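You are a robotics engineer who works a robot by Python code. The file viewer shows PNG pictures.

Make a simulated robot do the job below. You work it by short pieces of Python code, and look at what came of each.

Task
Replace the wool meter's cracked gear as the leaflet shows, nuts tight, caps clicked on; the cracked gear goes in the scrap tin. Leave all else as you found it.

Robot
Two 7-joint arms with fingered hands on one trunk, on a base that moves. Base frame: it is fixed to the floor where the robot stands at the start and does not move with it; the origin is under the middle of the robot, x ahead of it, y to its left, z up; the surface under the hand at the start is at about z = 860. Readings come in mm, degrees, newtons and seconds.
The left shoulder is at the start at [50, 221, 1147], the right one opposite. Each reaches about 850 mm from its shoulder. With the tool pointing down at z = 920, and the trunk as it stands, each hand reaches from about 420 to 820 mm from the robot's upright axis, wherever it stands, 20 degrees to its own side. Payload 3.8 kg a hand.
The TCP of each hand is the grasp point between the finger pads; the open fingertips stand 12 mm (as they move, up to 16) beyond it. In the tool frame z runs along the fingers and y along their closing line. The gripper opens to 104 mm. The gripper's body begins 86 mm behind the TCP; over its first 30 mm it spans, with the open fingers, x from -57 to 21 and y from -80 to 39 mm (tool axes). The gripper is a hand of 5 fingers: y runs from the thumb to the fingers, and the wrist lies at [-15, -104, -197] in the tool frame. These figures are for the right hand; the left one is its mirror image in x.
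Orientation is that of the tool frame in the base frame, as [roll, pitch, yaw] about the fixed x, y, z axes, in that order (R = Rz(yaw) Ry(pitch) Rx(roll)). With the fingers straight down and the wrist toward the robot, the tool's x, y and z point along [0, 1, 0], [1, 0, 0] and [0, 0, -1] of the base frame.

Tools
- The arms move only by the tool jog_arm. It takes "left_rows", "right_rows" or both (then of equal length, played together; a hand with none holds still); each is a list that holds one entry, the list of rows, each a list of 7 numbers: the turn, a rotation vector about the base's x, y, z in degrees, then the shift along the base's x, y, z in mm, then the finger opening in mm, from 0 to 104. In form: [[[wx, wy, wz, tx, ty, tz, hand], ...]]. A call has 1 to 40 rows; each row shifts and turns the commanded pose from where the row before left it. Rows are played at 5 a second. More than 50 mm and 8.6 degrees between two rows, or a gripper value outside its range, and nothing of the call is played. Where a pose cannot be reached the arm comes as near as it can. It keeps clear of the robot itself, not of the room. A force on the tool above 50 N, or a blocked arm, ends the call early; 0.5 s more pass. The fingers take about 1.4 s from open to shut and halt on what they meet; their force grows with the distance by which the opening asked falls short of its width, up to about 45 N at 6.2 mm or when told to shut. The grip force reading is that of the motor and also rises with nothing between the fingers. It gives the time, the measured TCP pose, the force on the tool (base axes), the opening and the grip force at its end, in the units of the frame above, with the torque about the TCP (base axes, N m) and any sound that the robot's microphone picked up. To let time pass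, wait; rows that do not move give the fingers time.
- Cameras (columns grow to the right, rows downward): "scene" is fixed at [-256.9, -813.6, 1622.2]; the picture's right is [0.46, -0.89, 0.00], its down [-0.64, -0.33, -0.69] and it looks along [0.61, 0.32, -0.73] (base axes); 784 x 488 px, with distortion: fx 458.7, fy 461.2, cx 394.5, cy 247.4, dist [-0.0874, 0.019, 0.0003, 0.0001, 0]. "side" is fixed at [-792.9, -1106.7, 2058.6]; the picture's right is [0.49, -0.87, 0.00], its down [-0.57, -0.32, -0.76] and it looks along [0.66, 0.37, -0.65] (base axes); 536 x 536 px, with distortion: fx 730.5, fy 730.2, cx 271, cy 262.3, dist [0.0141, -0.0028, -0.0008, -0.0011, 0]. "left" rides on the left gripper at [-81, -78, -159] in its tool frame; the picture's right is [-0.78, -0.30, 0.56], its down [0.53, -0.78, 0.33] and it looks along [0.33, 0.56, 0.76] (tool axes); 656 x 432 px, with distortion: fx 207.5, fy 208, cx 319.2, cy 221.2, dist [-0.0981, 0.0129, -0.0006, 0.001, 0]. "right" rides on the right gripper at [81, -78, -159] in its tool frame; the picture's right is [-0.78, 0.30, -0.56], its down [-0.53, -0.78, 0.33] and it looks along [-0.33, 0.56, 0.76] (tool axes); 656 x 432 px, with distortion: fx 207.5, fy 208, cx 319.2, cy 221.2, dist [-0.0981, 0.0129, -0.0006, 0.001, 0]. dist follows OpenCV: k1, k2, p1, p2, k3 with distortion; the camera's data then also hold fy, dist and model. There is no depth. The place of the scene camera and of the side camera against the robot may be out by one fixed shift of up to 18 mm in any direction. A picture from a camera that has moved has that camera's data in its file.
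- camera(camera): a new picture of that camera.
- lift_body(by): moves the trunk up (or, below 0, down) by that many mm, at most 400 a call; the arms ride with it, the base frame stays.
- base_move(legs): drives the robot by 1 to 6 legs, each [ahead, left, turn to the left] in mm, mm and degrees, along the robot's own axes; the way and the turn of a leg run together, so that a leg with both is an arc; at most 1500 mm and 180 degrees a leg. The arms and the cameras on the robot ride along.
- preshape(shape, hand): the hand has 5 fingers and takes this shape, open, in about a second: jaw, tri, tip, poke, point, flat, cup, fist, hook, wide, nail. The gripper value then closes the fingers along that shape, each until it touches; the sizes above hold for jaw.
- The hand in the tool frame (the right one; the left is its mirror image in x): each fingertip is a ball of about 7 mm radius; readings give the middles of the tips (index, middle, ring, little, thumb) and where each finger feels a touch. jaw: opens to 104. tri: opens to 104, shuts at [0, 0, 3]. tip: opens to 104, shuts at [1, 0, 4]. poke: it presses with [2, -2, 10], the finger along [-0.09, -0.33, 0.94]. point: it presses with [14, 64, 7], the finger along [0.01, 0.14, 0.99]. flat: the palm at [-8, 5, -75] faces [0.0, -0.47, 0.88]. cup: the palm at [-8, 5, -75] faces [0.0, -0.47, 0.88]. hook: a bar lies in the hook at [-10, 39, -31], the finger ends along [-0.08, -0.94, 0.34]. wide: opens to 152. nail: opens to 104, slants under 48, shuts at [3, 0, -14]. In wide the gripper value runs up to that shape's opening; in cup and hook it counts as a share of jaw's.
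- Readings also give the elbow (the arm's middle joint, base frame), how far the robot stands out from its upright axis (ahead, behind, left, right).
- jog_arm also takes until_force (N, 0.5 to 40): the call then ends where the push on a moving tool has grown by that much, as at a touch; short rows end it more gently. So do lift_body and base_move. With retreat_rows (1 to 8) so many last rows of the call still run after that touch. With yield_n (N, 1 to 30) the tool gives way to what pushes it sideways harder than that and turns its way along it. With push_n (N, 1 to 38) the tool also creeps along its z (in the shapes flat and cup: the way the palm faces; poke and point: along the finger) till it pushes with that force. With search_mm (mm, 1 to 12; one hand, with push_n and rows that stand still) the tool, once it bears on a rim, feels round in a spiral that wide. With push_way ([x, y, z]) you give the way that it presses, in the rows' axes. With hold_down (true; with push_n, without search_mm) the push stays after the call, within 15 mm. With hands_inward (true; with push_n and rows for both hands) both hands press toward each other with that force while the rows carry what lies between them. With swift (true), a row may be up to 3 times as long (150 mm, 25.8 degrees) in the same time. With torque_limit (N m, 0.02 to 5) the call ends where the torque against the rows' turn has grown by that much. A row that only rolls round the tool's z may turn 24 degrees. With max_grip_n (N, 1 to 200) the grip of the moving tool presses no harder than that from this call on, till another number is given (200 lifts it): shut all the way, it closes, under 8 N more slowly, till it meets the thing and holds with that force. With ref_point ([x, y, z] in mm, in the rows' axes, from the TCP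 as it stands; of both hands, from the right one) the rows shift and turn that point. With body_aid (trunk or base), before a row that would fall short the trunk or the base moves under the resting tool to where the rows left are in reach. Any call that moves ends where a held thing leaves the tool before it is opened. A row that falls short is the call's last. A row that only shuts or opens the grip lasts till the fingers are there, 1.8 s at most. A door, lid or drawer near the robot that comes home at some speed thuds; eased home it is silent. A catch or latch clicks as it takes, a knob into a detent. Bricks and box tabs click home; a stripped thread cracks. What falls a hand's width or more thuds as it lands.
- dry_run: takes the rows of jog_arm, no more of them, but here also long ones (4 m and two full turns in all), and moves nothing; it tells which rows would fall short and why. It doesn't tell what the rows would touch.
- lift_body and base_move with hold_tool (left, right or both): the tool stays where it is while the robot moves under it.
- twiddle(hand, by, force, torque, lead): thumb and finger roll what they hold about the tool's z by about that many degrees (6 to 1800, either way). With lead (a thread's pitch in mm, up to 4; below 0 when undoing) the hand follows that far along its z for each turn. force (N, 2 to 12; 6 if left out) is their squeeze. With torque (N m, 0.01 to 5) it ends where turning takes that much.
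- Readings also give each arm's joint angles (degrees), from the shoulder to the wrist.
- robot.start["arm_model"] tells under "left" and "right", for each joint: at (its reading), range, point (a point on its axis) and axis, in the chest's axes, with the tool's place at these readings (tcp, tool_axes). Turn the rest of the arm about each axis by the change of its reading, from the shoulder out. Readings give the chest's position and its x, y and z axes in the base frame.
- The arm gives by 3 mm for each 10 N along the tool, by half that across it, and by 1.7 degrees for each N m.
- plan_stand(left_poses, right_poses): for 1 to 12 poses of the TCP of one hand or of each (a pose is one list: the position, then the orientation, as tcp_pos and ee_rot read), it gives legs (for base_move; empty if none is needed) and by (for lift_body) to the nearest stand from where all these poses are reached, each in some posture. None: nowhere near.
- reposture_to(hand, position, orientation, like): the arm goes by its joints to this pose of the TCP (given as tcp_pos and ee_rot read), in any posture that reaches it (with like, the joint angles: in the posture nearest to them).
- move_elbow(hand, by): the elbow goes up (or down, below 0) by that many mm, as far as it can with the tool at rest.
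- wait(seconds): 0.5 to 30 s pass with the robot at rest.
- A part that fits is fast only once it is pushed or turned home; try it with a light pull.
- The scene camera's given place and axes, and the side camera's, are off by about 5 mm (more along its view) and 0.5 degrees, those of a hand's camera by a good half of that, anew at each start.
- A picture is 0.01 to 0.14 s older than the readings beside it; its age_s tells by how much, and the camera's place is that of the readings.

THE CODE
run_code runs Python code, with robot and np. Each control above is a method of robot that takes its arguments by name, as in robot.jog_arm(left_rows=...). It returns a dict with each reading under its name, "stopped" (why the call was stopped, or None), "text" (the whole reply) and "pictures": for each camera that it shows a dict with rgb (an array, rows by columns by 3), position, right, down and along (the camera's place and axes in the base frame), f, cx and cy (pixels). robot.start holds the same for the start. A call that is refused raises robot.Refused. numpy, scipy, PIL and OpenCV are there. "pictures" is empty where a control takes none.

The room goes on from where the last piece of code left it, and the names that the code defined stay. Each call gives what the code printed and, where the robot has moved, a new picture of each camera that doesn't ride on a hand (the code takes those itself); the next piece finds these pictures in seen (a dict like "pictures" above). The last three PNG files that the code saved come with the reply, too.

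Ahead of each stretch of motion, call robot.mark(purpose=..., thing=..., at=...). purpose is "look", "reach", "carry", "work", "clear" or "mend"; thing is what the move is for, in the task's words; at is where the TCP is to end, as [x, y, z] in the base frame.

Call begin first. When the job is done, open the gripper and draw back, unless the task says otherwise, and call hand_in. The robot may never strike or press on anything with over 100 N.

Request:
begin()

```text
The code runs in /workdir/runs/start0.
t: 0.0
left_tcp_pos: [496.5, 86.5, 1028.7]
left_ee_rot: [-179.9, 0.0, 90.0]
left_ft_force: [0.6, 0.2, -0.4]
left_torque: [0.01, -0.03, 0.0]
left_finger_gap: 103.8
left_grasp_force: 0.0
left_shape: jaw
left_fingertips: [[-5.9, 58.3, 2.4], [11.0, 58.8, 3.6], [27.9, 60.1, -0.6], [43.0, 56.4, -19.8], [0.2, -58.9, 1.7]]
left_joint angles: [61.6, 23.1, -36.5, 118.3, 31.3, -115.0, 47.5]
left_elbow: [284.3, 319.1, 1001.5]
right_tcp_pos: [451.6, -322.4, 1026.1]
right_ee_rot: [180.0, 0.0, 90.0]
right_ft_force: [-0.3, 0.0, -0.8]
right_torque: [0.03, -0.03, 0.0]
right_finger_gap: 103.9
right_grasp_force: 0.1
right_shape: jaw
right_fingertips: [[5.5, 58.1, 2.9], [-11.3, 59.3, 3.5], [-28.1, 59.0, 0.1], [-43.1, 57.2, -19.1], [0.6, -58.9, 1.3]]
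right_joint angles: [18.2, 116.9, -6.1, 127.7, 89.5, -48.0, 43.1]
right_elbow: [57.1, -481.1, 1281.6]
trunk travel left (down, up): [-225.0, 231.0]
robot x, y, heading: [0.6, 3.0, -0.2]
stands out: [572.0, 319.0, 388.0, 562.0]
chest position: [11.0, 0.7, 1151.9]
chest axes: [[0.99, 0.0, -0.141], [0.0, 1.0, 0.0], [0.141, 0.0, 0.99]]
at 0 s; pictures: scene, side
```

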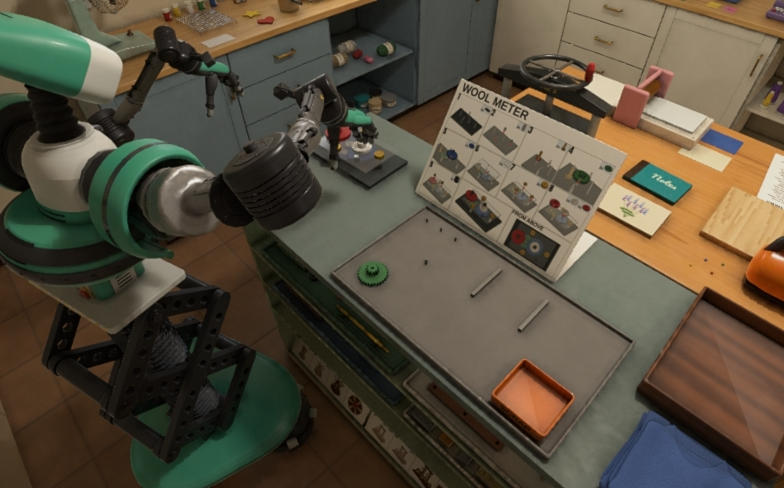

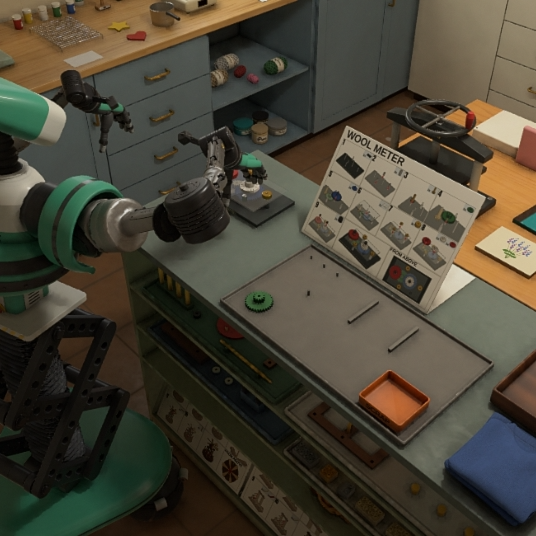

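```python
from PIL import Image
import cv2, os
print(robot.start.keys())
print(robot.start['arm_model'])
def save(name, rgb, scale=1, box=None):
    im = Image.fromarray(np.asarray(rgb).astype(np.uint8))
    if box: im = im.crop(box)
    if scale!=1: im = im.resize((int(im.width*scale), int(im.height*scale)), Image.LANCZOS)
    im.save(name)
P = {}
for c in ['scene','side','left','right']:
    r = robot.camera(camera=c)
    P[c] = r['pictures'][c]
    print(c, {k:v for k,v in P[c].items() if k!='rgb'})
save('leaf.png', P['scene']['rgb'], 5, (410,70,640,290))
save('l.png', P['left']['rgb'], 2)
save('r.png', P['right']['rgb'], 2)
```

```text
dict_keys(['stopped', 'text', 't', 'left_tcp_pos', 'left_ee_rot', 'left_ft_force', 'left_torque', 'left_finger_gap', 'left_grasp_force', 'left_shape', 'left_fingertips', 'left_joint angles', 'left_elbow', 'right_tcp_pos', 'right_ee_rot', 'right_ft_force', 'right_torque', 'right_finger_gap', 'right_grasp_force', 'right_shape', 'right_fingertips', 'right_joint angles', 'right_elbow', 'trunk travel left (down, up)', 'robot x, y, heading', 'stands out', 'chest position', 'chest axes', 'pictures', 'arm_model'])
{'left': {'at': [61.58, 23.1, -36.51, 118.32, 31.32, -114.99, 47.46], 'range': [[-66.0, 170.0], [-23.0, 147.0], [-147.0, 147.0], [2.0, 144.0], [-164.0, 164.0], [-115.0, 115.0], [-172.0, 172.0]], 'point': [[39.8, 152.1, 0.1], [39.8, 221.1, 0.1], [110.7, 255.5, -38.2], [293.5, 319.5, -110.1], [336.8, 251.9, -36.3], [366.6, 103.0, 127.0], [405.6, 103.0, 88.2]], 'axis': [[0.0, -1.0, 0.0], [0.4759, 0.0, 0.8795], [-0.809, -0.3923, 0.4377], [-0.0058, -0.7394, -0.6733], [-0.1337, 0.6678, -0.7322], [-0.5201, -0.6762, -0.5218], [-0.7082, -0.0002, 0.706]], 'slides': [False, False, False, False, False, False, False], 'tcp': [497.8, 88.0, -53.6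], 'tool_axes': [[-0.0002, 1.0, 0.0], [0.9901, 0.0002, 0.1407], [0.1407, 0.0, -0.9901]]}, 'right': {'at': [18.23, 116.95, -6.06, 127.69, 89.51, -48.0, 43.07], 'range': [[-66.0, 170.0], [-23.0, 147.0], [-147.0, 147.0], [2.0, 144.0], [-164.0, 164.0], [-115.0, 115.0], [-172.0, 172.0]], 'point': [[39.8, -152.0, 0.1], [39.8, -221.1, 0.1], [27.4, -299.2, 37.8], [27.2, -482.8, 132.4], [131.5, -451.3, 137.3], [322.7, -338.2, 117.7], [361.7, -338.2, 78.9]], 'axis': [[0.0, -1.0, 0.0], [-0.9498, 0.0, -0.3129], [-0.1418, -0.8914, 0.4305], [-0.1771, 0.4507, 0.8749], [0.8574, 0.5072, -0.0877], [0.4817, -0.7307, 0.4838], [0.7084, -0.0003, -0.7058]], 'slides': [False, False, False, False, False, False, False], 'tcp': [453.9, -323.2, -62.9], 'tool_axes': [[0.0004, 1.0, 0.0], [0.99, -0.0004, 0.1409], [0.1409, -0.0001, -0.99]]}}
scene {'position': array([-256.9, -813.6, 1622.2]), 'right': array([ 0.4588, -0.8885,  0.    ]), 'down': array([-0.6444, -0.3327, -0.6885]), 'along': array([ 0.6118,  0.3159, -0.7252]), 'f': 458.7, 'cx': 394.5, 'cy': 247.4, 'fy': 461.2, 'dist': array([-0.0874,  0.019 ,  0.0003,  0.0001,  0.    ]), 'model': 'radial', 'age_s': 0.019}
side {'position': array([ -792.9, -1106.7,  2058.6]), 'right': array([ 0.4864, -0.8738,  0.    ]), 'down': array([-0.5704, -0.3175, -0.7575]), 'along': array([ 0.6619,  0.3684, -0.6528]), 'f': 730.5, 'cx': 271.0, 'cy': 262.3, 'fy': 730.2, 'dist': array([ 0.0141, -0.0028, -0.0008, -0.0011,  0.    ]), 'model': 'radial', 'age_s': 0.046}
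left {'position': array([ 417.5,    6.3, 1188.3]), 'right': array([-0.2978, -0.7754, -0.5567]), 'down': array([-0.7772,  0.5356, -0.3304]), 'along': array([ 0.5544,  0.3343, -0.7621]), 'f': 207.5, 'cx': 319.2, 'cy': 221.2, 'fy': 208.0, 'dist': array([-0.0981,  0.0129, -0.0006,  0.001 ,  0.    ]), 'model': 'radial', 'age_s': 0.027}
right {'position': array([ 373. , -241.6, 1185. ]), 'right': array([ 0.2966, -0.7756,  0.5571]), 'down': array([-0.7769, -0.5352, -0.3316]), 'along': array([ 0.5553, -0.3344, -0.7614]), 'f': 207.5, 'cx': 319.2, 'cy': 221.2, 'fy': 208.0, 'dist': array([-0.0981,  0.0129, -0.0006,  0.001 ,  0.    ]), 'model': 'radial', 'age_s': 0.04}
at 0 s; pictures: leaf.png, l.png, r.png
```

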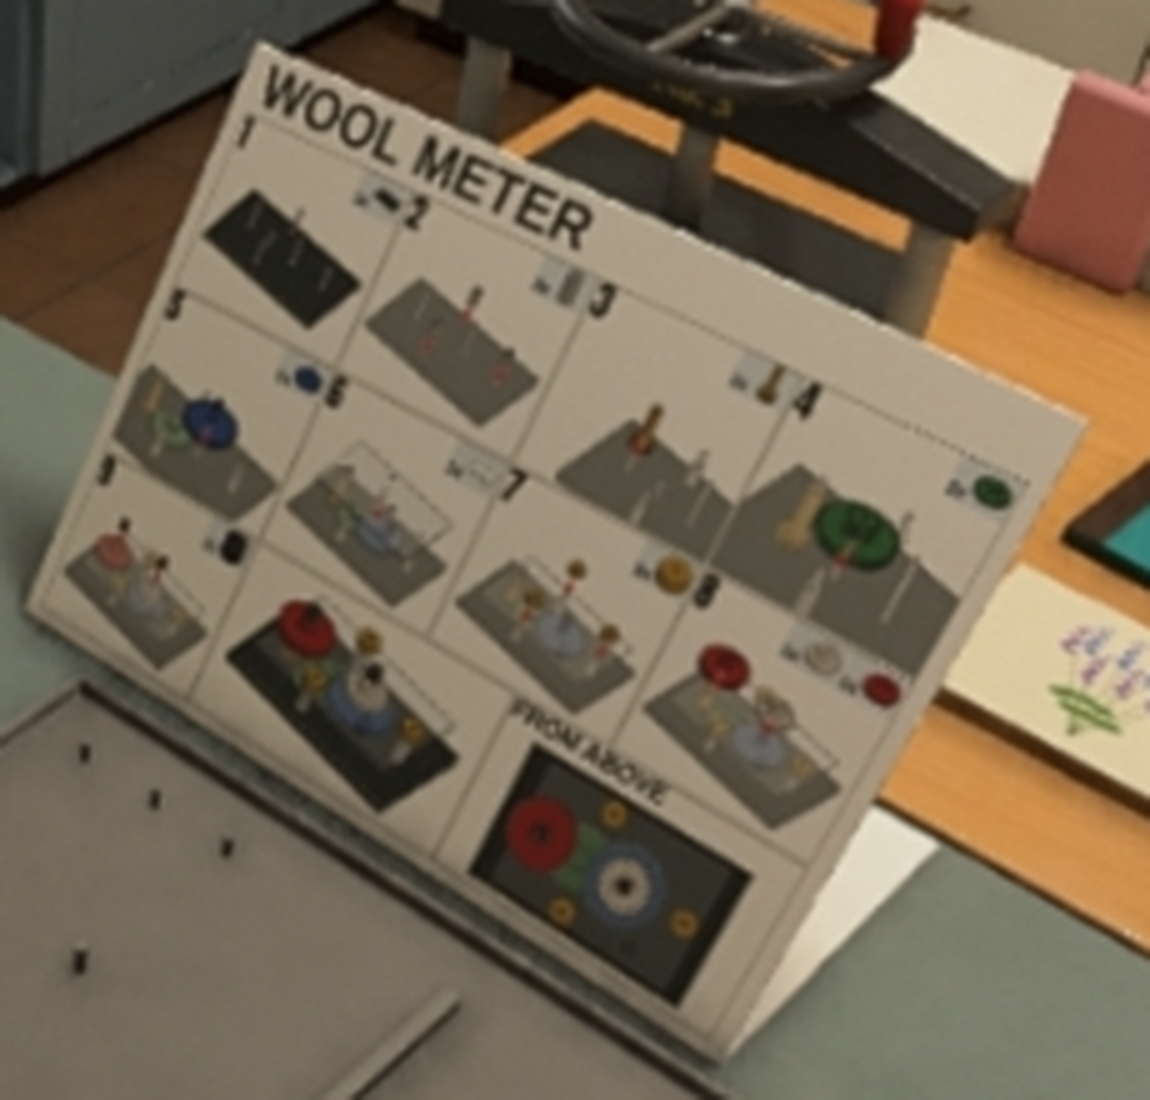

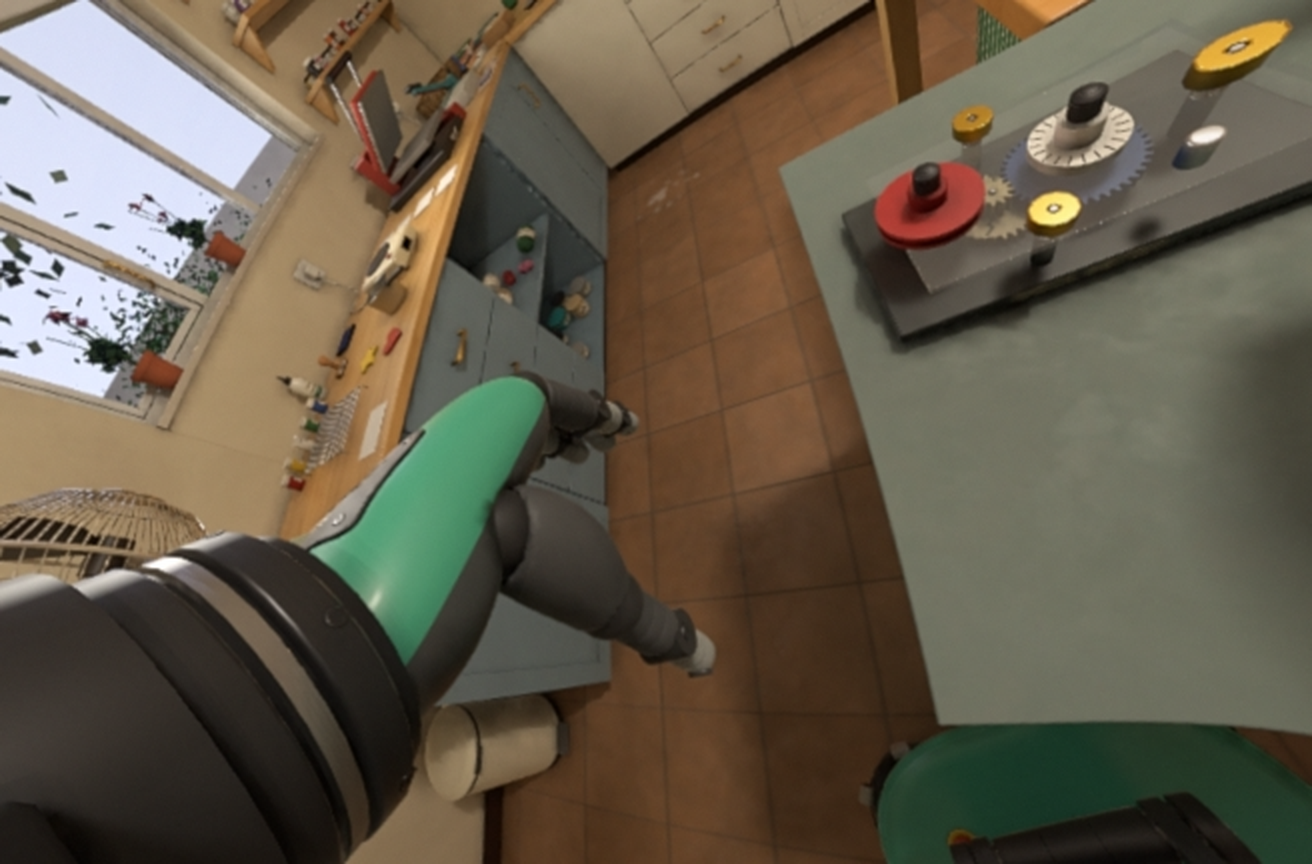

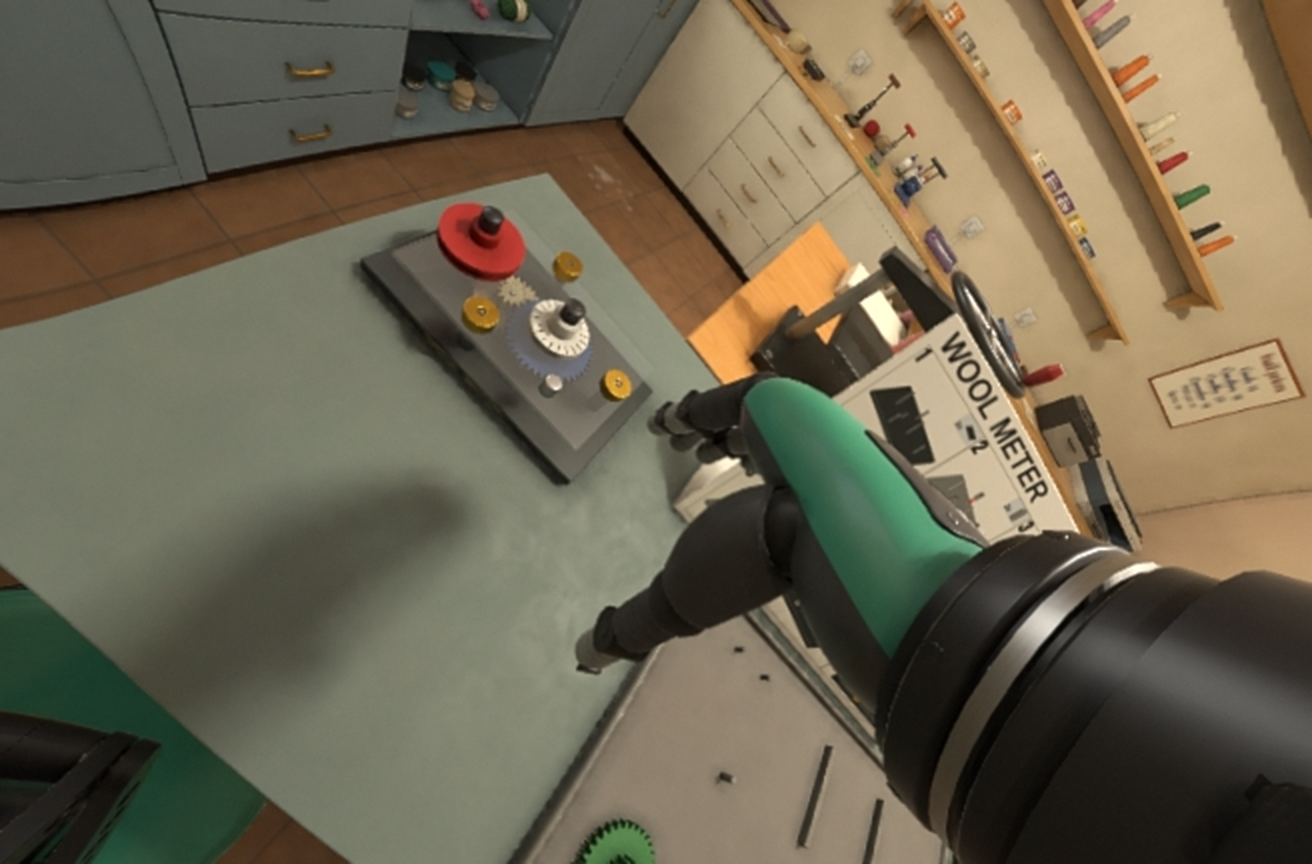

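```python
save('a.png', P['right']['rgb'], 8, (170,85,335,250))
save('b.png', P['left']['rgb'], 6, (410,0,656,180))
save('c.png', P['scene']['rgb'], 4, (320,190,650,470))
```

```text
at 0 s; pictures: a.png, b.png, c.png
```

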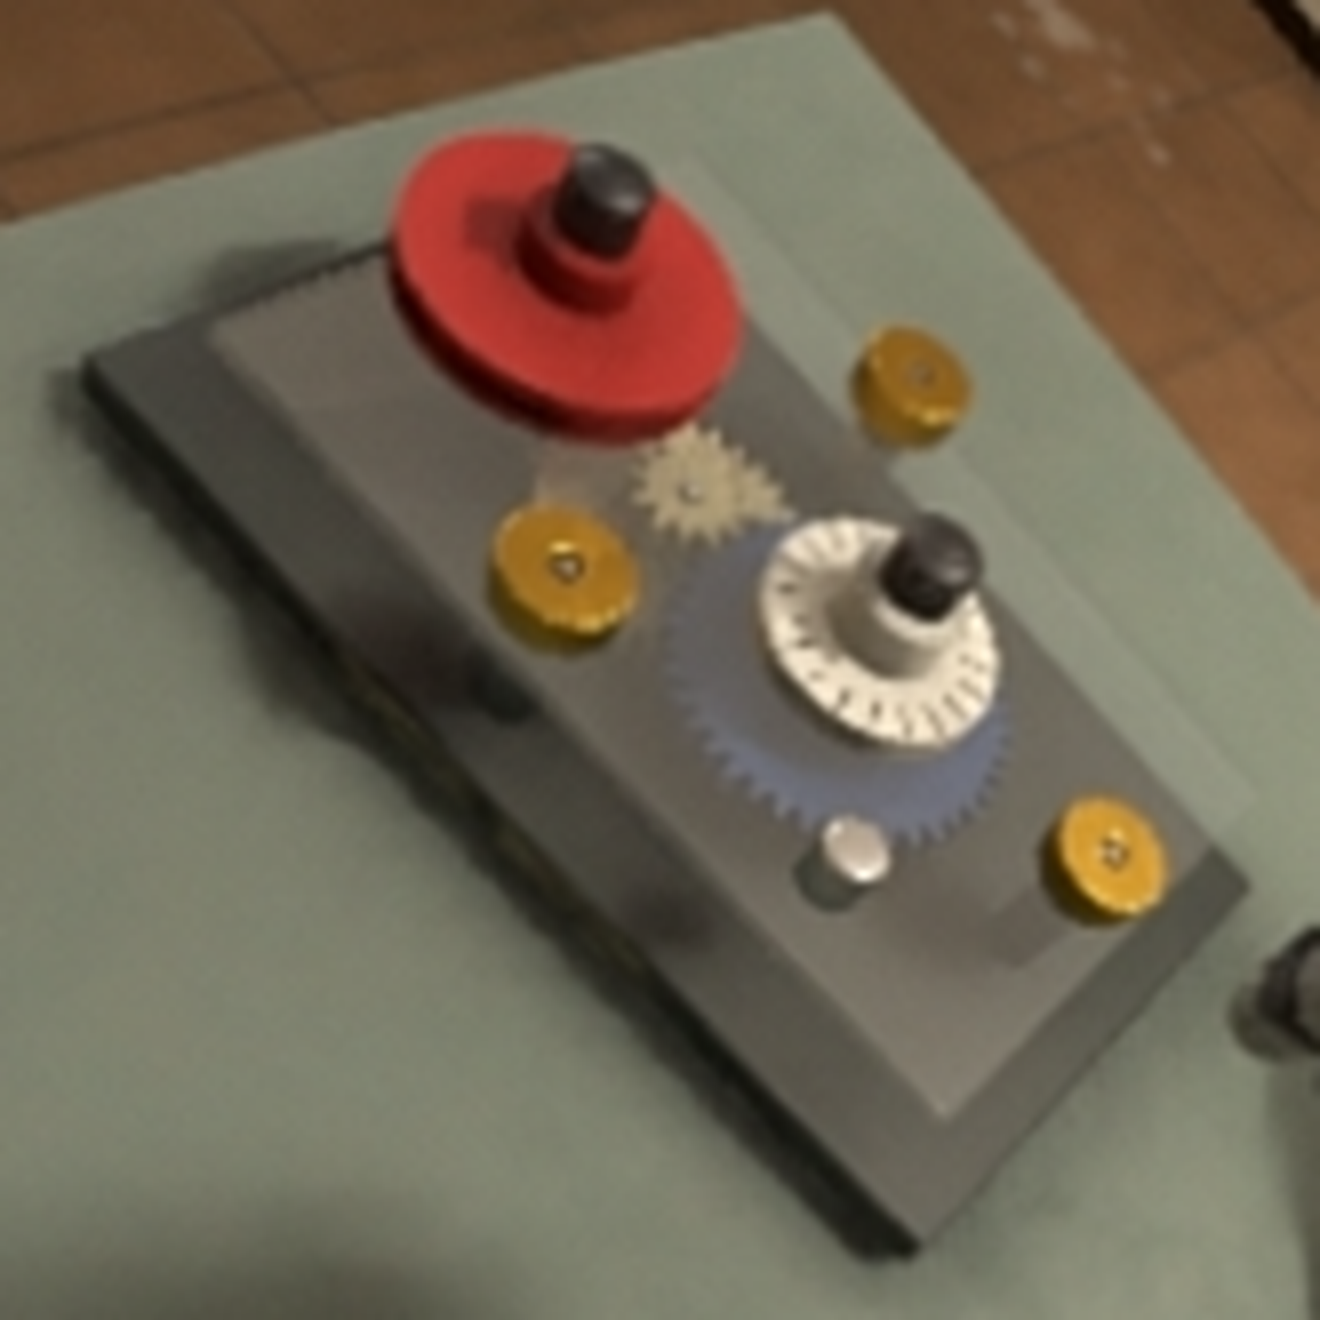

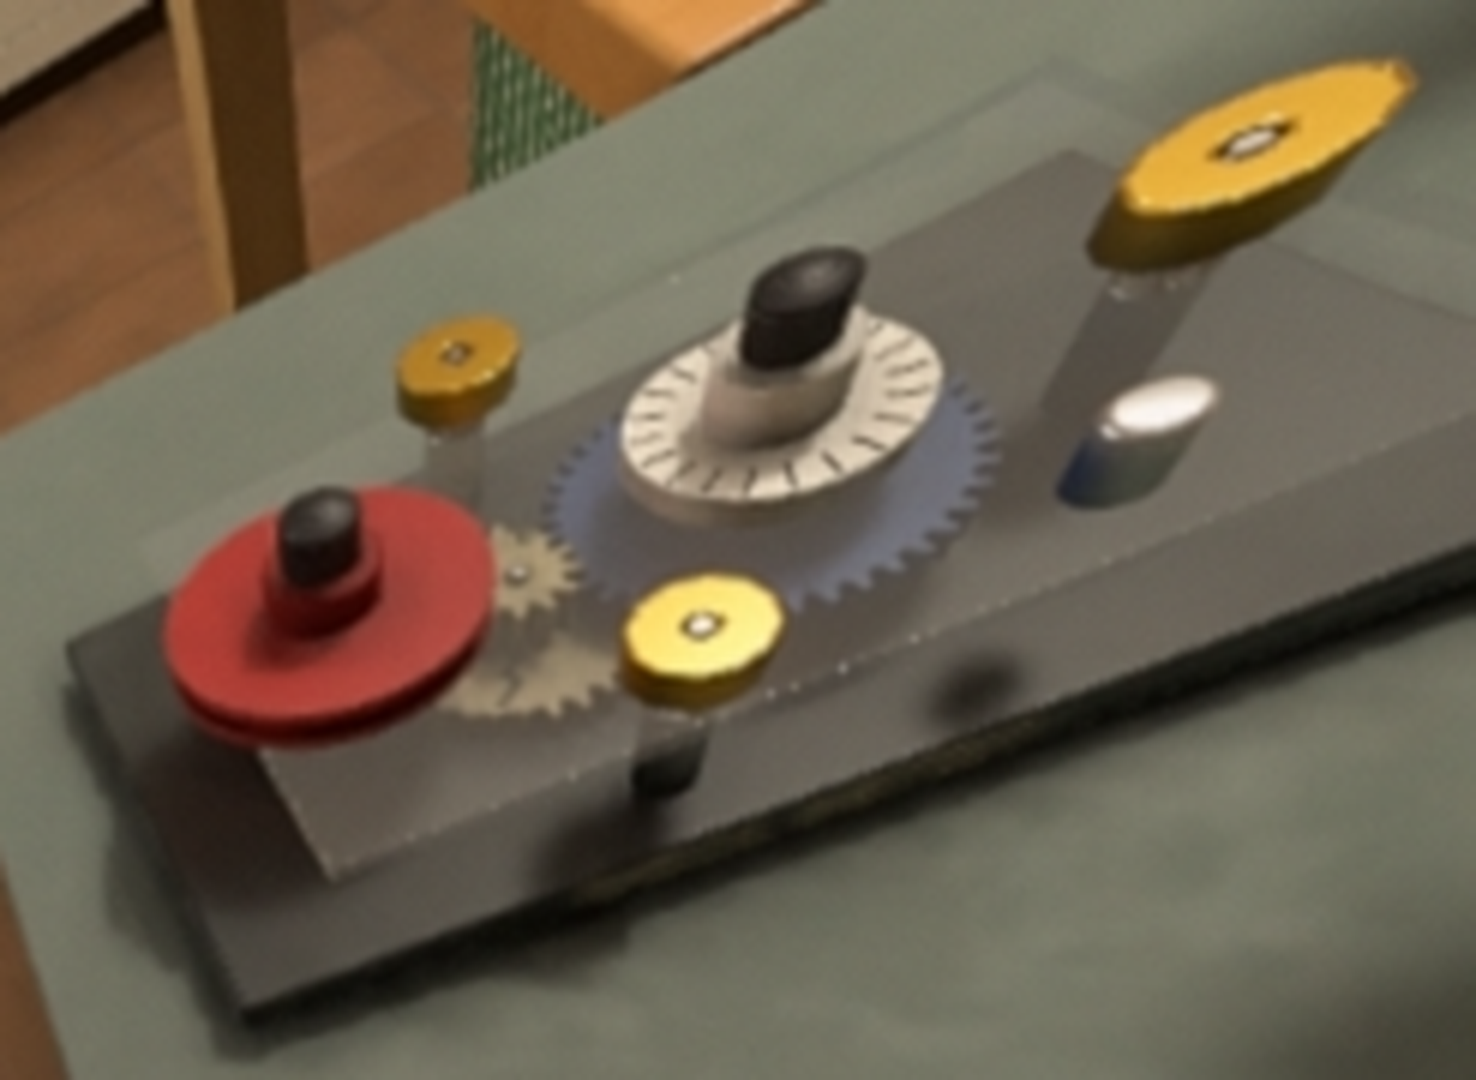

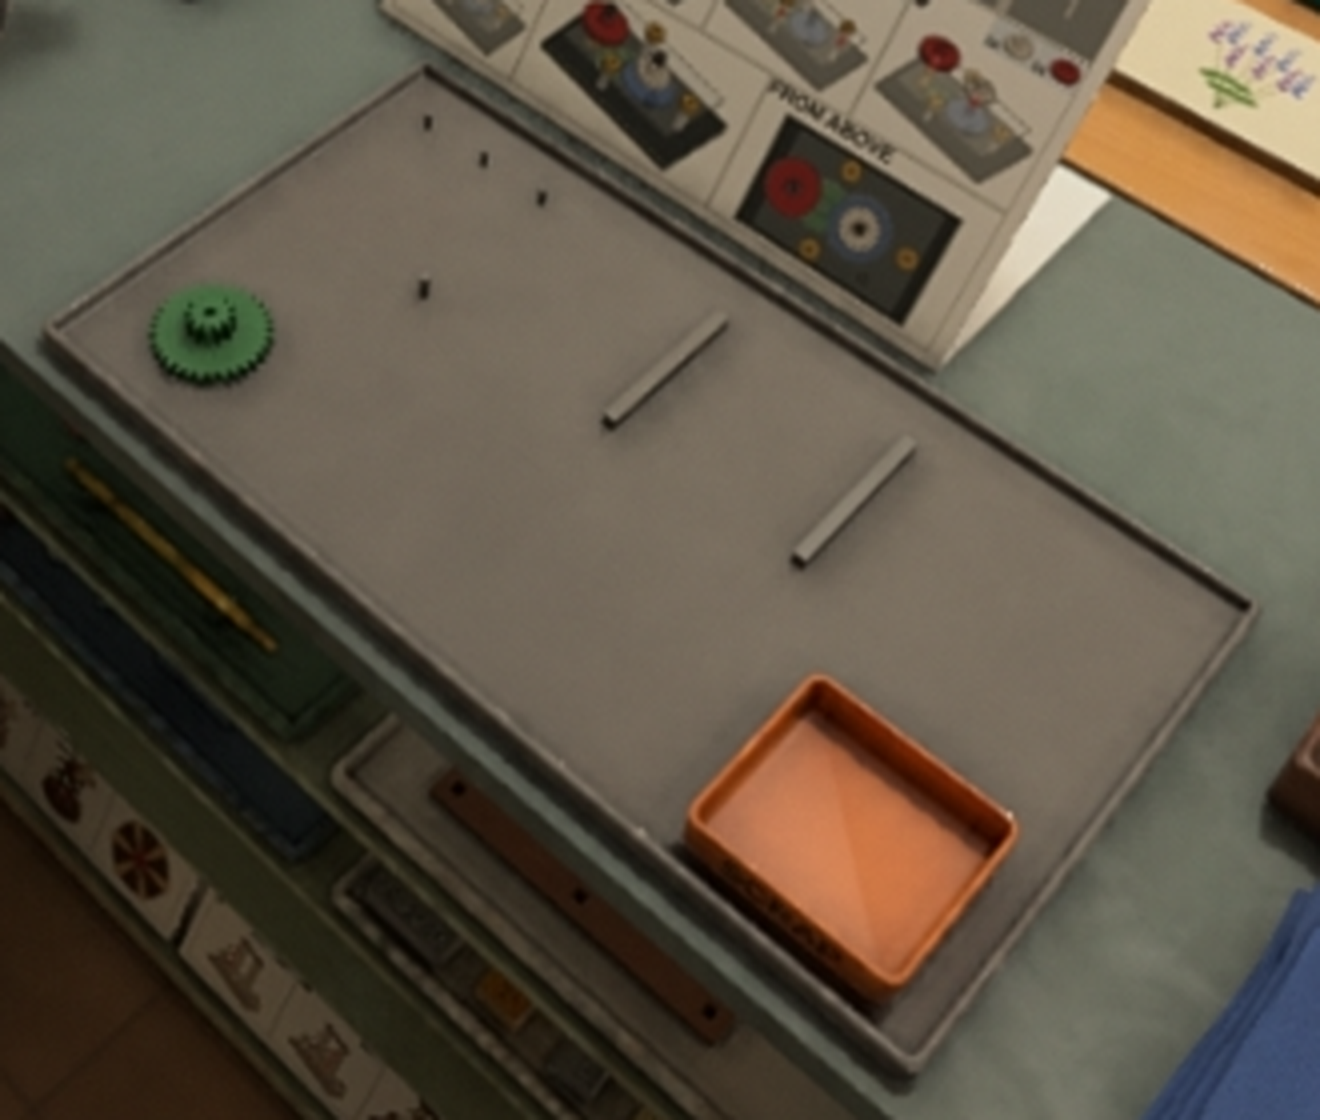

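```python
from scipy.spatial.transform import Rotation as Rot
from scipy.optimize import least_squares
np.set_printoptions(precision=2, suppress=True, linewidth=160)
def KD(p):
    return np.array([[p['f'],0,p['cx']],[0,p['fy'],p['cy']],[0,0,1.]]), np.array(p['dist'],float)
def Rc(p):
    R=np.array([p['right'],p['down'],p['along']],float)
    u,s,vt=np.linalg.svd(R); return u@vt
def proj(p,X):
    X=np.atleast_2d(np.array(X,float))
    Y=(X-p['position'])@Rc(p).T
    x=Y[:,0]/Y[:,2]; y=Y[:,1]/Y[:,2]
    k1,k2,p1,p2,k3=p['dist']; r2=x*x+y*y
    d=1+k1*r2+k2*r2*r2+k3*r2**3
    xd=x*d+2*p1*x*y+p2*(r2+2*x*x); yd=y*d+p1*(r2+2*y*y)+2*p2*x*y
    return np.stack([p['f']*xd+p['cx'],p['fy']*yd+p['cy']],1)
def ray(p,uv):
    k1,k2,p1,p2,k3=p['dist']
    xd=(uv[0]-p['cx'])/p['f']; yd=(uv[1]-p['cy'])/p['fy']
    def f(v):
        x,y=v; r2=x*x+y*y; d=1+k1*r2+k2*r2*r2+k3*r2**3
        return [x*d+2*p1*x*y+p2*(r2+2*x*x)-xd, y*d+p1*(r2+2*y*y)+2*p2*x*y-yd]
    x,y=least_squares(f,[xd,yd]).x
    d=Rc(p).T@np.array([x,y,1.]); return d/np.linalg.norm(d)
def onz(p,uv,z):
    d=ray(p,uv); t=(z-p['position'][2])/d[2]; return p['position']+t*d
def tri(obs):
    A=np.zeros((3,3)); b=np.zeros(3)
    for p,uv in obs:
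        d=ray(p,uv); M=np.eye(3)-np.outer(d,d); A+=M; b+=M@p['position']
    X=np.linalg.solve(A,b)
    return X,[np.round(proj(p,X)[0]-uv,1).tolist() for p,uv in obs]
def cp(box,s,x,y): return np.array([box[0]+(x+0.5)/s-0.5, box[1]+(y+0.5)/s-0.5])
bR=(170,85); bL=(410,0)
pts={'capR':((607,178),(322,513)),'capD':((940,548),(808,275)),'nutFar':((922,375),(457,353)),'nutNear':((568,567),(703,624)),'nutRight':((1114,852),(1252,142)),'knob':((858,848),(1160,405)),'gearpin':((692,490),(517,573)),'baseNL':((88,362),(243,1005)),'plateNL':((212,335),(335,878)),'baseFR':((1250,882),(1075,150)),'plateFR':((1258,795),(1045,65))}
for k,(a,b) in pts.items():
    X,e=tri([(P['right'],cp(bR,8,*a)),(P['left'],cp(bL,6,*b))]); print(k,X,e)
print('tray')
bS=(320,190)
for k,a,b in [('green',(210,312),None),('peg1',(428,128),None),('peg2',(484,165),None),('peg3',(542,204),None),('peg4',(424,296),None),('r1a',(610,425),None),('r1b',(722,322),None),('r2a',(799,565),None),('r2b',(910,445),None),('c1',(428,68),None),('c2',(48,330),None),('c3',(912,1065),None),('c4',(1255,605),None),('tin',(852,830),None)]:
    print(k,onz(P['scene'],cp(bS,4,*a),865))
save('a.png', P['side']['rgb'], 5, (205,130,505,450))
save('b.png', P['right']['rgb'], 6, (240,290,480,432))
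save('c.png', P['scene']['rgb'], 10, (300,90,420,200))
```

```text
capR [ 648.47 -160.31  942.79] [[-0.6, 0.6], [-0.4, -0.9]]
capD [ 621.59 -252.85  943.92] [[-0.5, 0.5], [-0.2, -0.9]]
nutFar [ 687.96 -229.15  919.44] [[-0.5, 0.6], [-0.3, -0.9]]
nutNear [ 581.67 -198.66  919.73] [[-0.8, 0.8], [-0.5, -1.2]]
nutRight [ 603.16 -318.48  921.31] [[-0.7, 0.7], [-0.2, -1.6]]
knob [ 565.28 -271.68  921.23] [[-0.8, 0.8], [-0.5, -1.5]]
gearpin [ 637.36 -204.03  896.79] [[-0.6, 0.7], [-0.4, -1.0]]
baseNL [593.7  -93.29 869.46] [[-0.6, 0.6], [-0.4, -0.8]]
plateNL [ 592.25 -118.51  900.72] [[-1.0, 1.0], [-0.6, -1.4]]
baseFR [ 661.63 -368.6   876.76] [[-0.7, 0.7], [-0.2, -1.6]]
plateFR [ 663.42 -351.43  904.07] [[-0.2, 0.2], [-0.0, -0.4]]
tray
green [ 305.55 -468.12  865.  ]
peg1 [ 492.88 -513.42  865.  ]
peg2 [ 479.28 -555.91  865.  ]
peg3 [ 465.26 -598.45  865.  ]
peg4 [ 369.76 -567.21  865.  ]
r1a [ 333.18 -690.27  865.  ]
r1b [ 427.25 -720.    865.  ]
r2a [ 294.91 -803.79  865.  ]
r2b [ 391.96 -834.17  865.  ]
c1 [ 542.16 -490.95  865.  ]
c2 [ 253.9  -396.29  865.  ]
c3 [  83.64 -917.44  865.  ]
c4 [  373.54 -1012.93   865.  ]
tin [ 172.04 -866.07  865.  ]
at 0 s; pictures: a.png, b.png, c.png
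```

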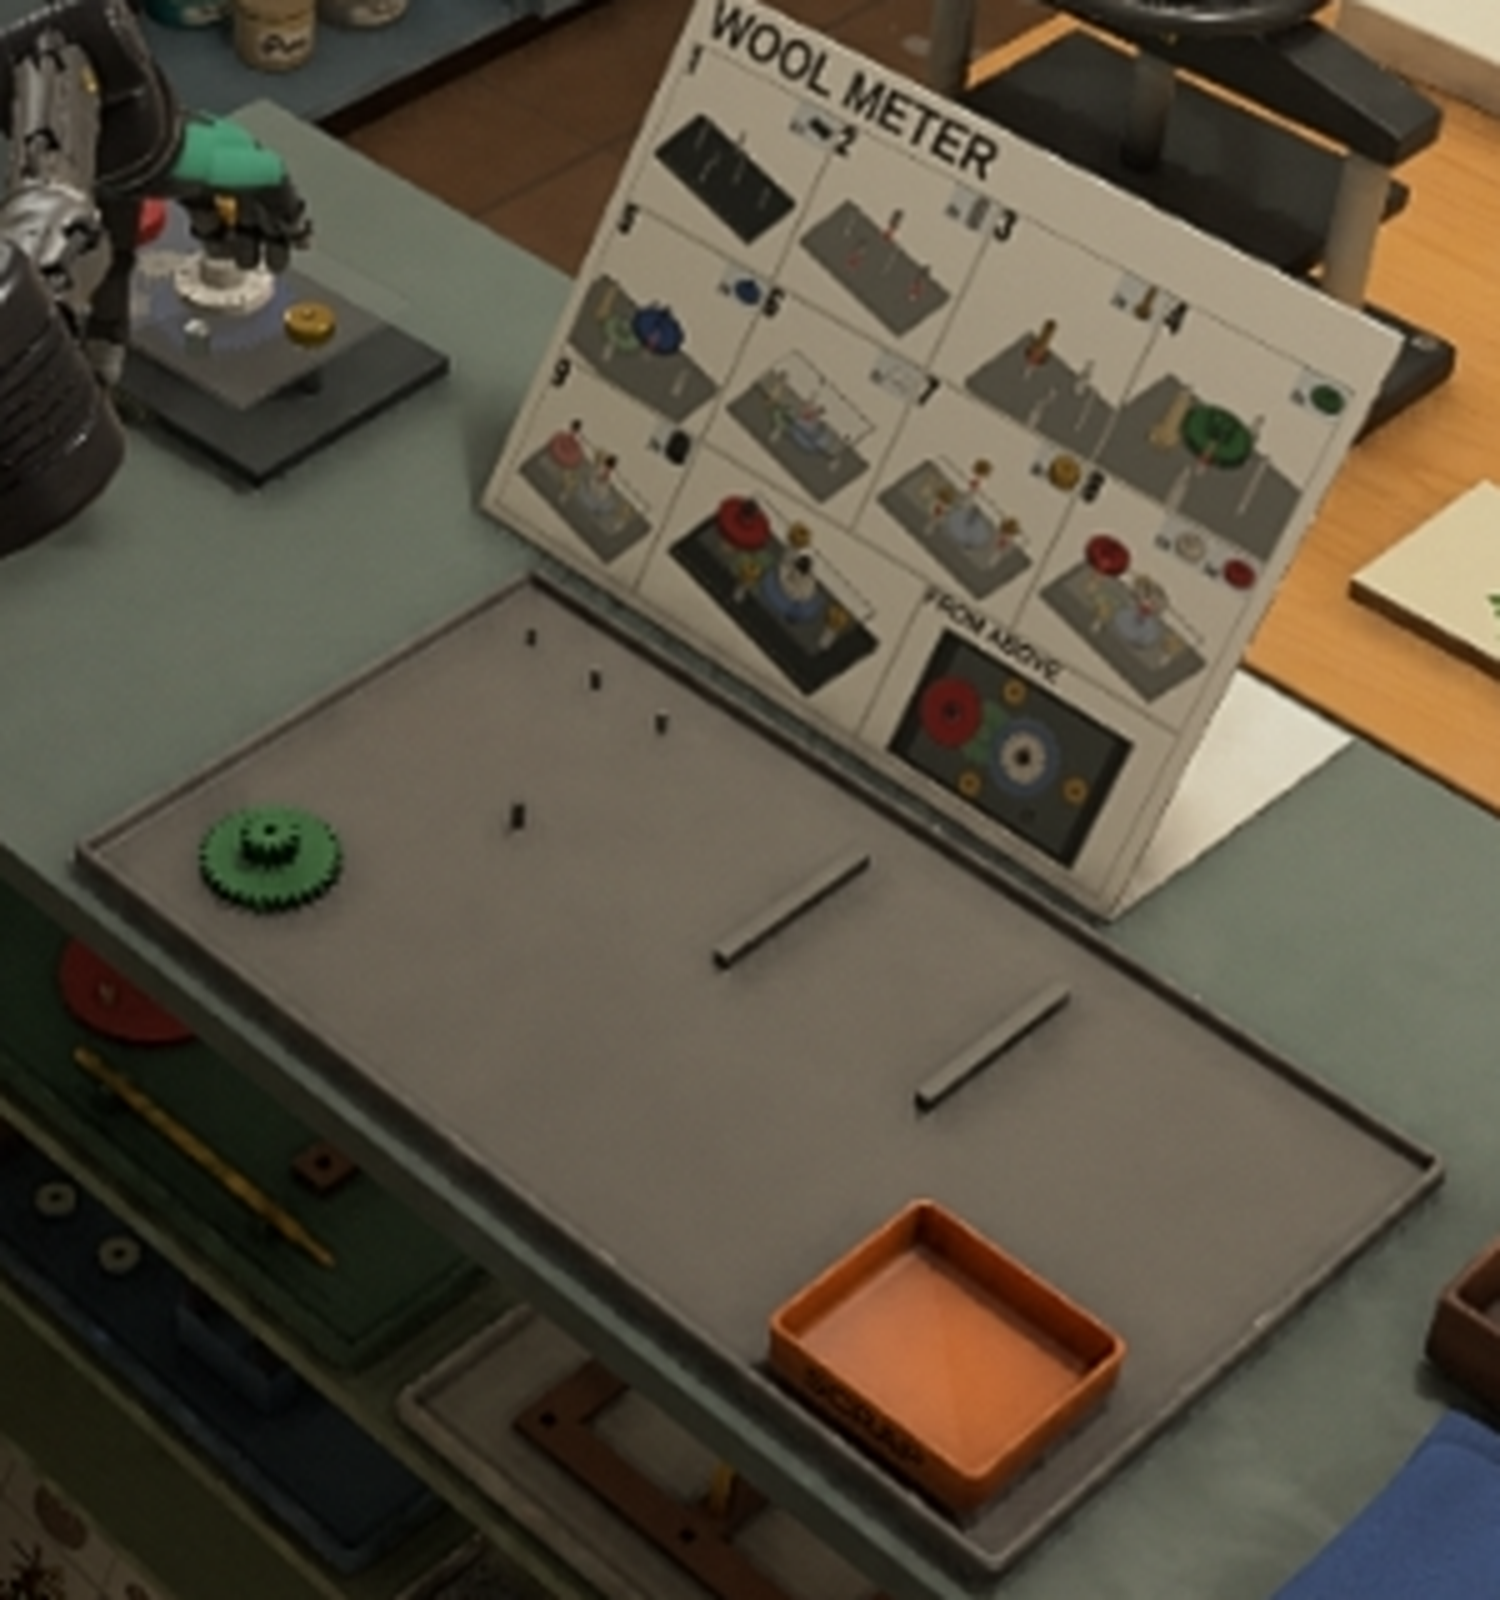

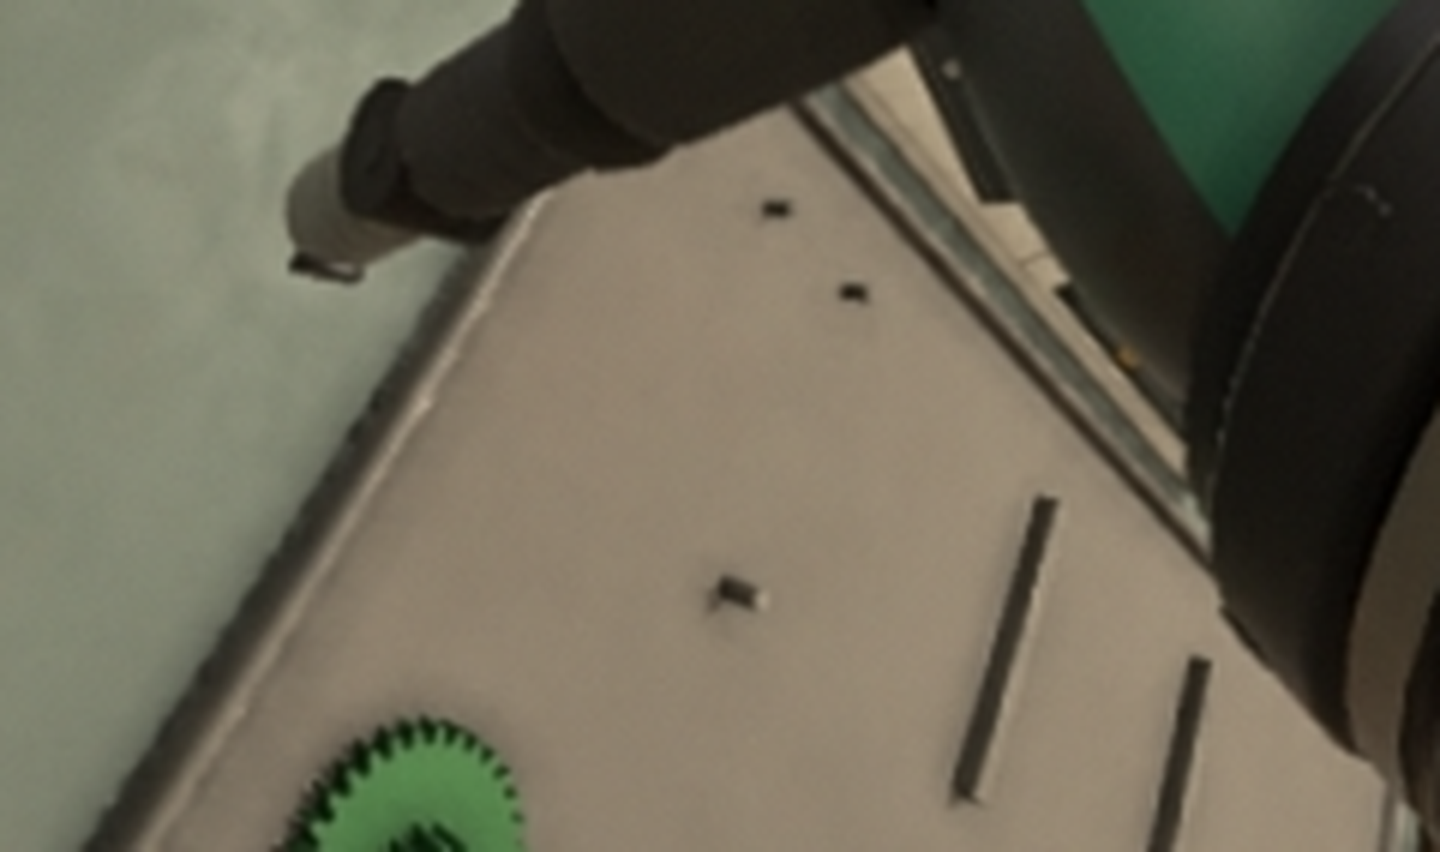

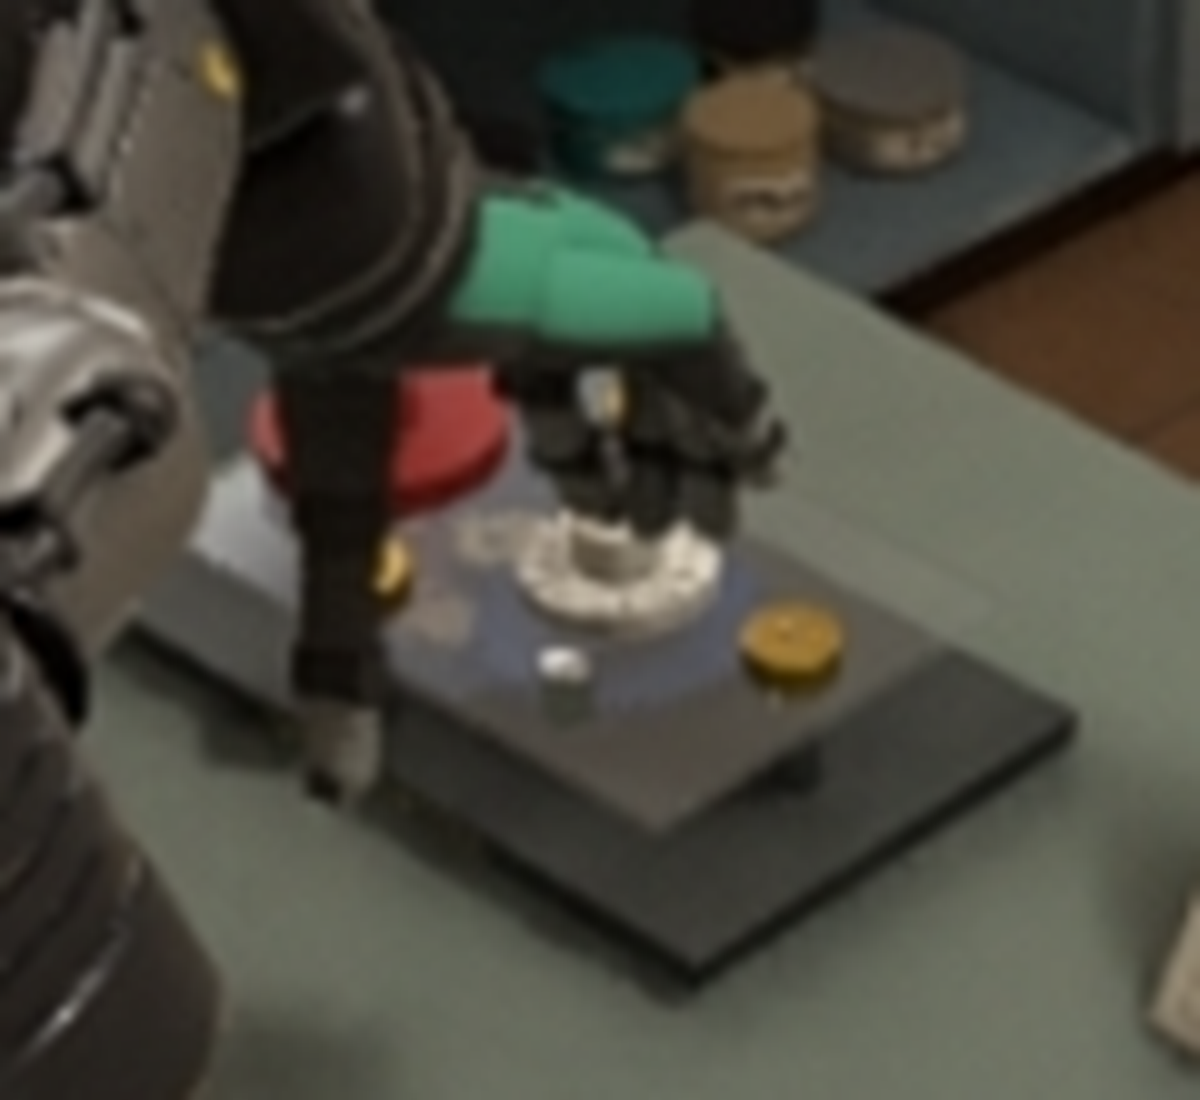

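```python
th=np.radians(-18.); ev=np.array([np.cos(th),np.sin(th),0]); eu=np.array([-np.sin(th),np.cos(th),0]); ez=np.array([0,0,1.])
def W(u,v,z): return u*eu+v*ev+z*ez
def UV(X): return np.array([X@eu,X@ev,X[2]])
def Rdown(yaw): return Rot.from_euler('xyz',[180,0,yaw],degrees=True)
S=dict(robot.start)
LOG=[]
def upd(r):
    for k,v in r.items():
        if k not in('pictures','text'): S[k]=v
    LOG.append({k:v for k,v in r.items() if k!='pictures'})
    return r
def pos(h='right'): return np.array(S[h+'_tcp_pos'],float)
def rot(h='right'): return Rot.from_euler('xyz',S[h+'_ee_rot'],degrees=True)
def show(r,h='right'):
    print('t',r.get('t'),'stopped:',r.get('stopped'))
    for k in ['tcp_pos','ee_rot','ft_force','torque','finger_gap','grasp_force','fingertips','joint angles']:
        if h+'_'+k in r: print('  ',k,r[h+'_'+k])
    for k,v in r.items():
        if k not in robot.start and not k.startswith('left' if h=='right' else 'right'): print('  *',k,v)
robot.mark(purpose='reach',thing='cap on the dial',at=[621,-253,938])
r=upd(robot.preshape(shape='tri',hand='right')); print(r['text'])
def dry(p,yaw,h='right'):
    w=(Rdown(yaw)*rot(h).inv()).as_rotvec(degrees=True)
    r=robot.dry_run(**{h+'_rows':[[list(w)+list(np.array(p)-pos(h))+[50]]]}); return r['text']
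for p,y in [([688,-229,915],72),([648,-160,880],72),([688,-229,1000],72),([305,-468,880],72),([305,-468,880],45),([172,-866,900],20),([172,-866,900],45),(W(0,480,870),72),(W(-250,480,870),72),([360,-760,880],45)]:
    print(p,y,dry(p,y))
```

```text
t: 0.9
left_tcp_pos: [496.4, 86.5, 1028.8]
left_ee_rot: [-179.9, 0.0, 90.0]
left_ft_force: [-0.4, -0.1, -1.0]
left_torque: [0.01, 0.0, 0.0]
left_finger_gap: 103.8
left_grasp_force: 0.1
left_shape: jaw
left_fingertips: [[-5.9, 58.3, 2.4], [11.0, 58.8, 3.6], [27.9, 60.1, -0.6], [43.0, 56.4, -19.8], [0.2, -58.9, 1.7]]
left_joint angles: [61.6, 23.1, -36.5, 118.3, 31.3, -115.0, 47.5]
left_elbow: [284.3, 319.1, 1001.5]
right_tcp_pos: [451.5, -322.4, 1026.2]
right_ee_rot: [180.0, 0.0, 90.0]
right_ft_force: [0.6, 0.0, 0.1]
right_torque: [-0.01, -0.03, 0.02]
right_finger_gap: 102.2
right_grasp_force: 0.0
right_shape: tri
right_fingertips: [[8.2, 57.6, 3.2], [-9.8, 59.8, 4.1], [-24.8, -8.3, -49.7], [-36.4, -9.2, -55.0], [0.6, -58.9, 1.3]]
right_joint angles: [18.2, 117.0, -6.1, 127.7, 89.5, -48.0, 43.1]
right_elbow: [57.1, -481.1, 1281.6]
trunk travel left (down, up): [-225.0, 231.0]
robot x, y, heading: [0.6, 3.0, -0.2]
stands out: [572.0, 319.0, 388.0, 562.0]
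chest position: [10.9, 0.7, 1151.9]
chest axes: [[0.99, 0.0, -0.1409], [0.0, 1.0, 0.0], [0.1409, 0.0, 0.99]]
[688, -229, 915] 72 every row is in reach
right fingertips at the last pose, as now bent (base frame): [[746.0, -240.0, 912.0], [741.0, -257.0, 911.0], [673.0, -251.0, 965.0], [667.0, -261.0, 970.0], [632.0, -212.0, 913.0]]
[648, -160, 880] 72 every row is in reach
right fingertips at the last pose, as now bent (base frame): [[706.0, -171.0, 877.0], [701.0, -188.0, 876.0], [633.0, -182.0, 930.0], [627.0, -192.0, 935.0], [592.0, -143.0, 878.0]]
[688, -229, 1000] 72 every row is in reach
right fingertips at the last pose, as now bent (base frame): [[746.0, -240.0, 997.0], [741.0, -257.0, 996.0], [673.0, -251.0, 1050.0], [667.0, -261.0, 1055.0], [632.0, -212.0, 998.0]]
[305, -468, 880] 72 every row is in reach
right fingertips at the last pose, as now bent (base frame): [[363.0, -479.0, 877.0], [358.0, -496.0, 876.0], [290.0, -490.0, 930.0], [284.0, -500.0, 935.0], [249.0, -451.0, 878.0]]
[305, -468, 880] 45 every row is in reach
right fingertips at the last pose, as now bent (base frame): [[352.0, -504.0, 877.0], [340.0, -517.0, 876.0], [282.0, -481.0, 930.0], [273.0, -487.0, 935.0], [263.0, -427.0, 878.0]]
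[172, -866, 900] 20 every row is in reach
right fingertips at the last pose, as now bent (base frame): [[199.0, -919.0, 897.0], [184.0, -925.0, 896.0], [146.0, -868.0, 950.0], [135.0, -870.0, 955.0], [152.0, -811.0, 898.0]]
[172, -866, 900] 45 every row is in reach
right fingertips at the last pose, as now bent (base frame): [[219.0, -902.0, 897.0], [207.0, -915.0, 896.0], [149.0, -879.0, 950.0], [140.0, -885.0, 955.0], [130.0, -825.0, 898.0]]
[ 456.51 -148.33  870.  ] 72 every row is in reach
right fingertips at the last pose, as now bent (base frame): [[514.0, -159.0, 867.0], [510.0, -176.0, 866.0], [441.0, -170.0, 920.0], [436.0, -180.0, 925.0], [400.0, -131.0, 868.0]]
[ 379.25 -386.09  870.  ] 72 every row is in reach
right fingertips at the last pose, as now bent (base frame): [[437.0, -397.0, 867.0], [433.0, -414.0, 866.0], [364.0, -408.0, 920.0], [359.0, -418.0, 925.0], [323.0, -369.0, 868.0]]
[360, -760, 880] 45 every row is in reach
right fingertips at the last pose, as now bent (base frame): [[407.0, -796.0, 877.0], [395.0, -809.0, 876.0], [337.0, -773.0, 930.0], [328.0, -779.0, 935.0], [318.0, -719.0, 878.0]]
at 1 s; pictures: scene, side
```

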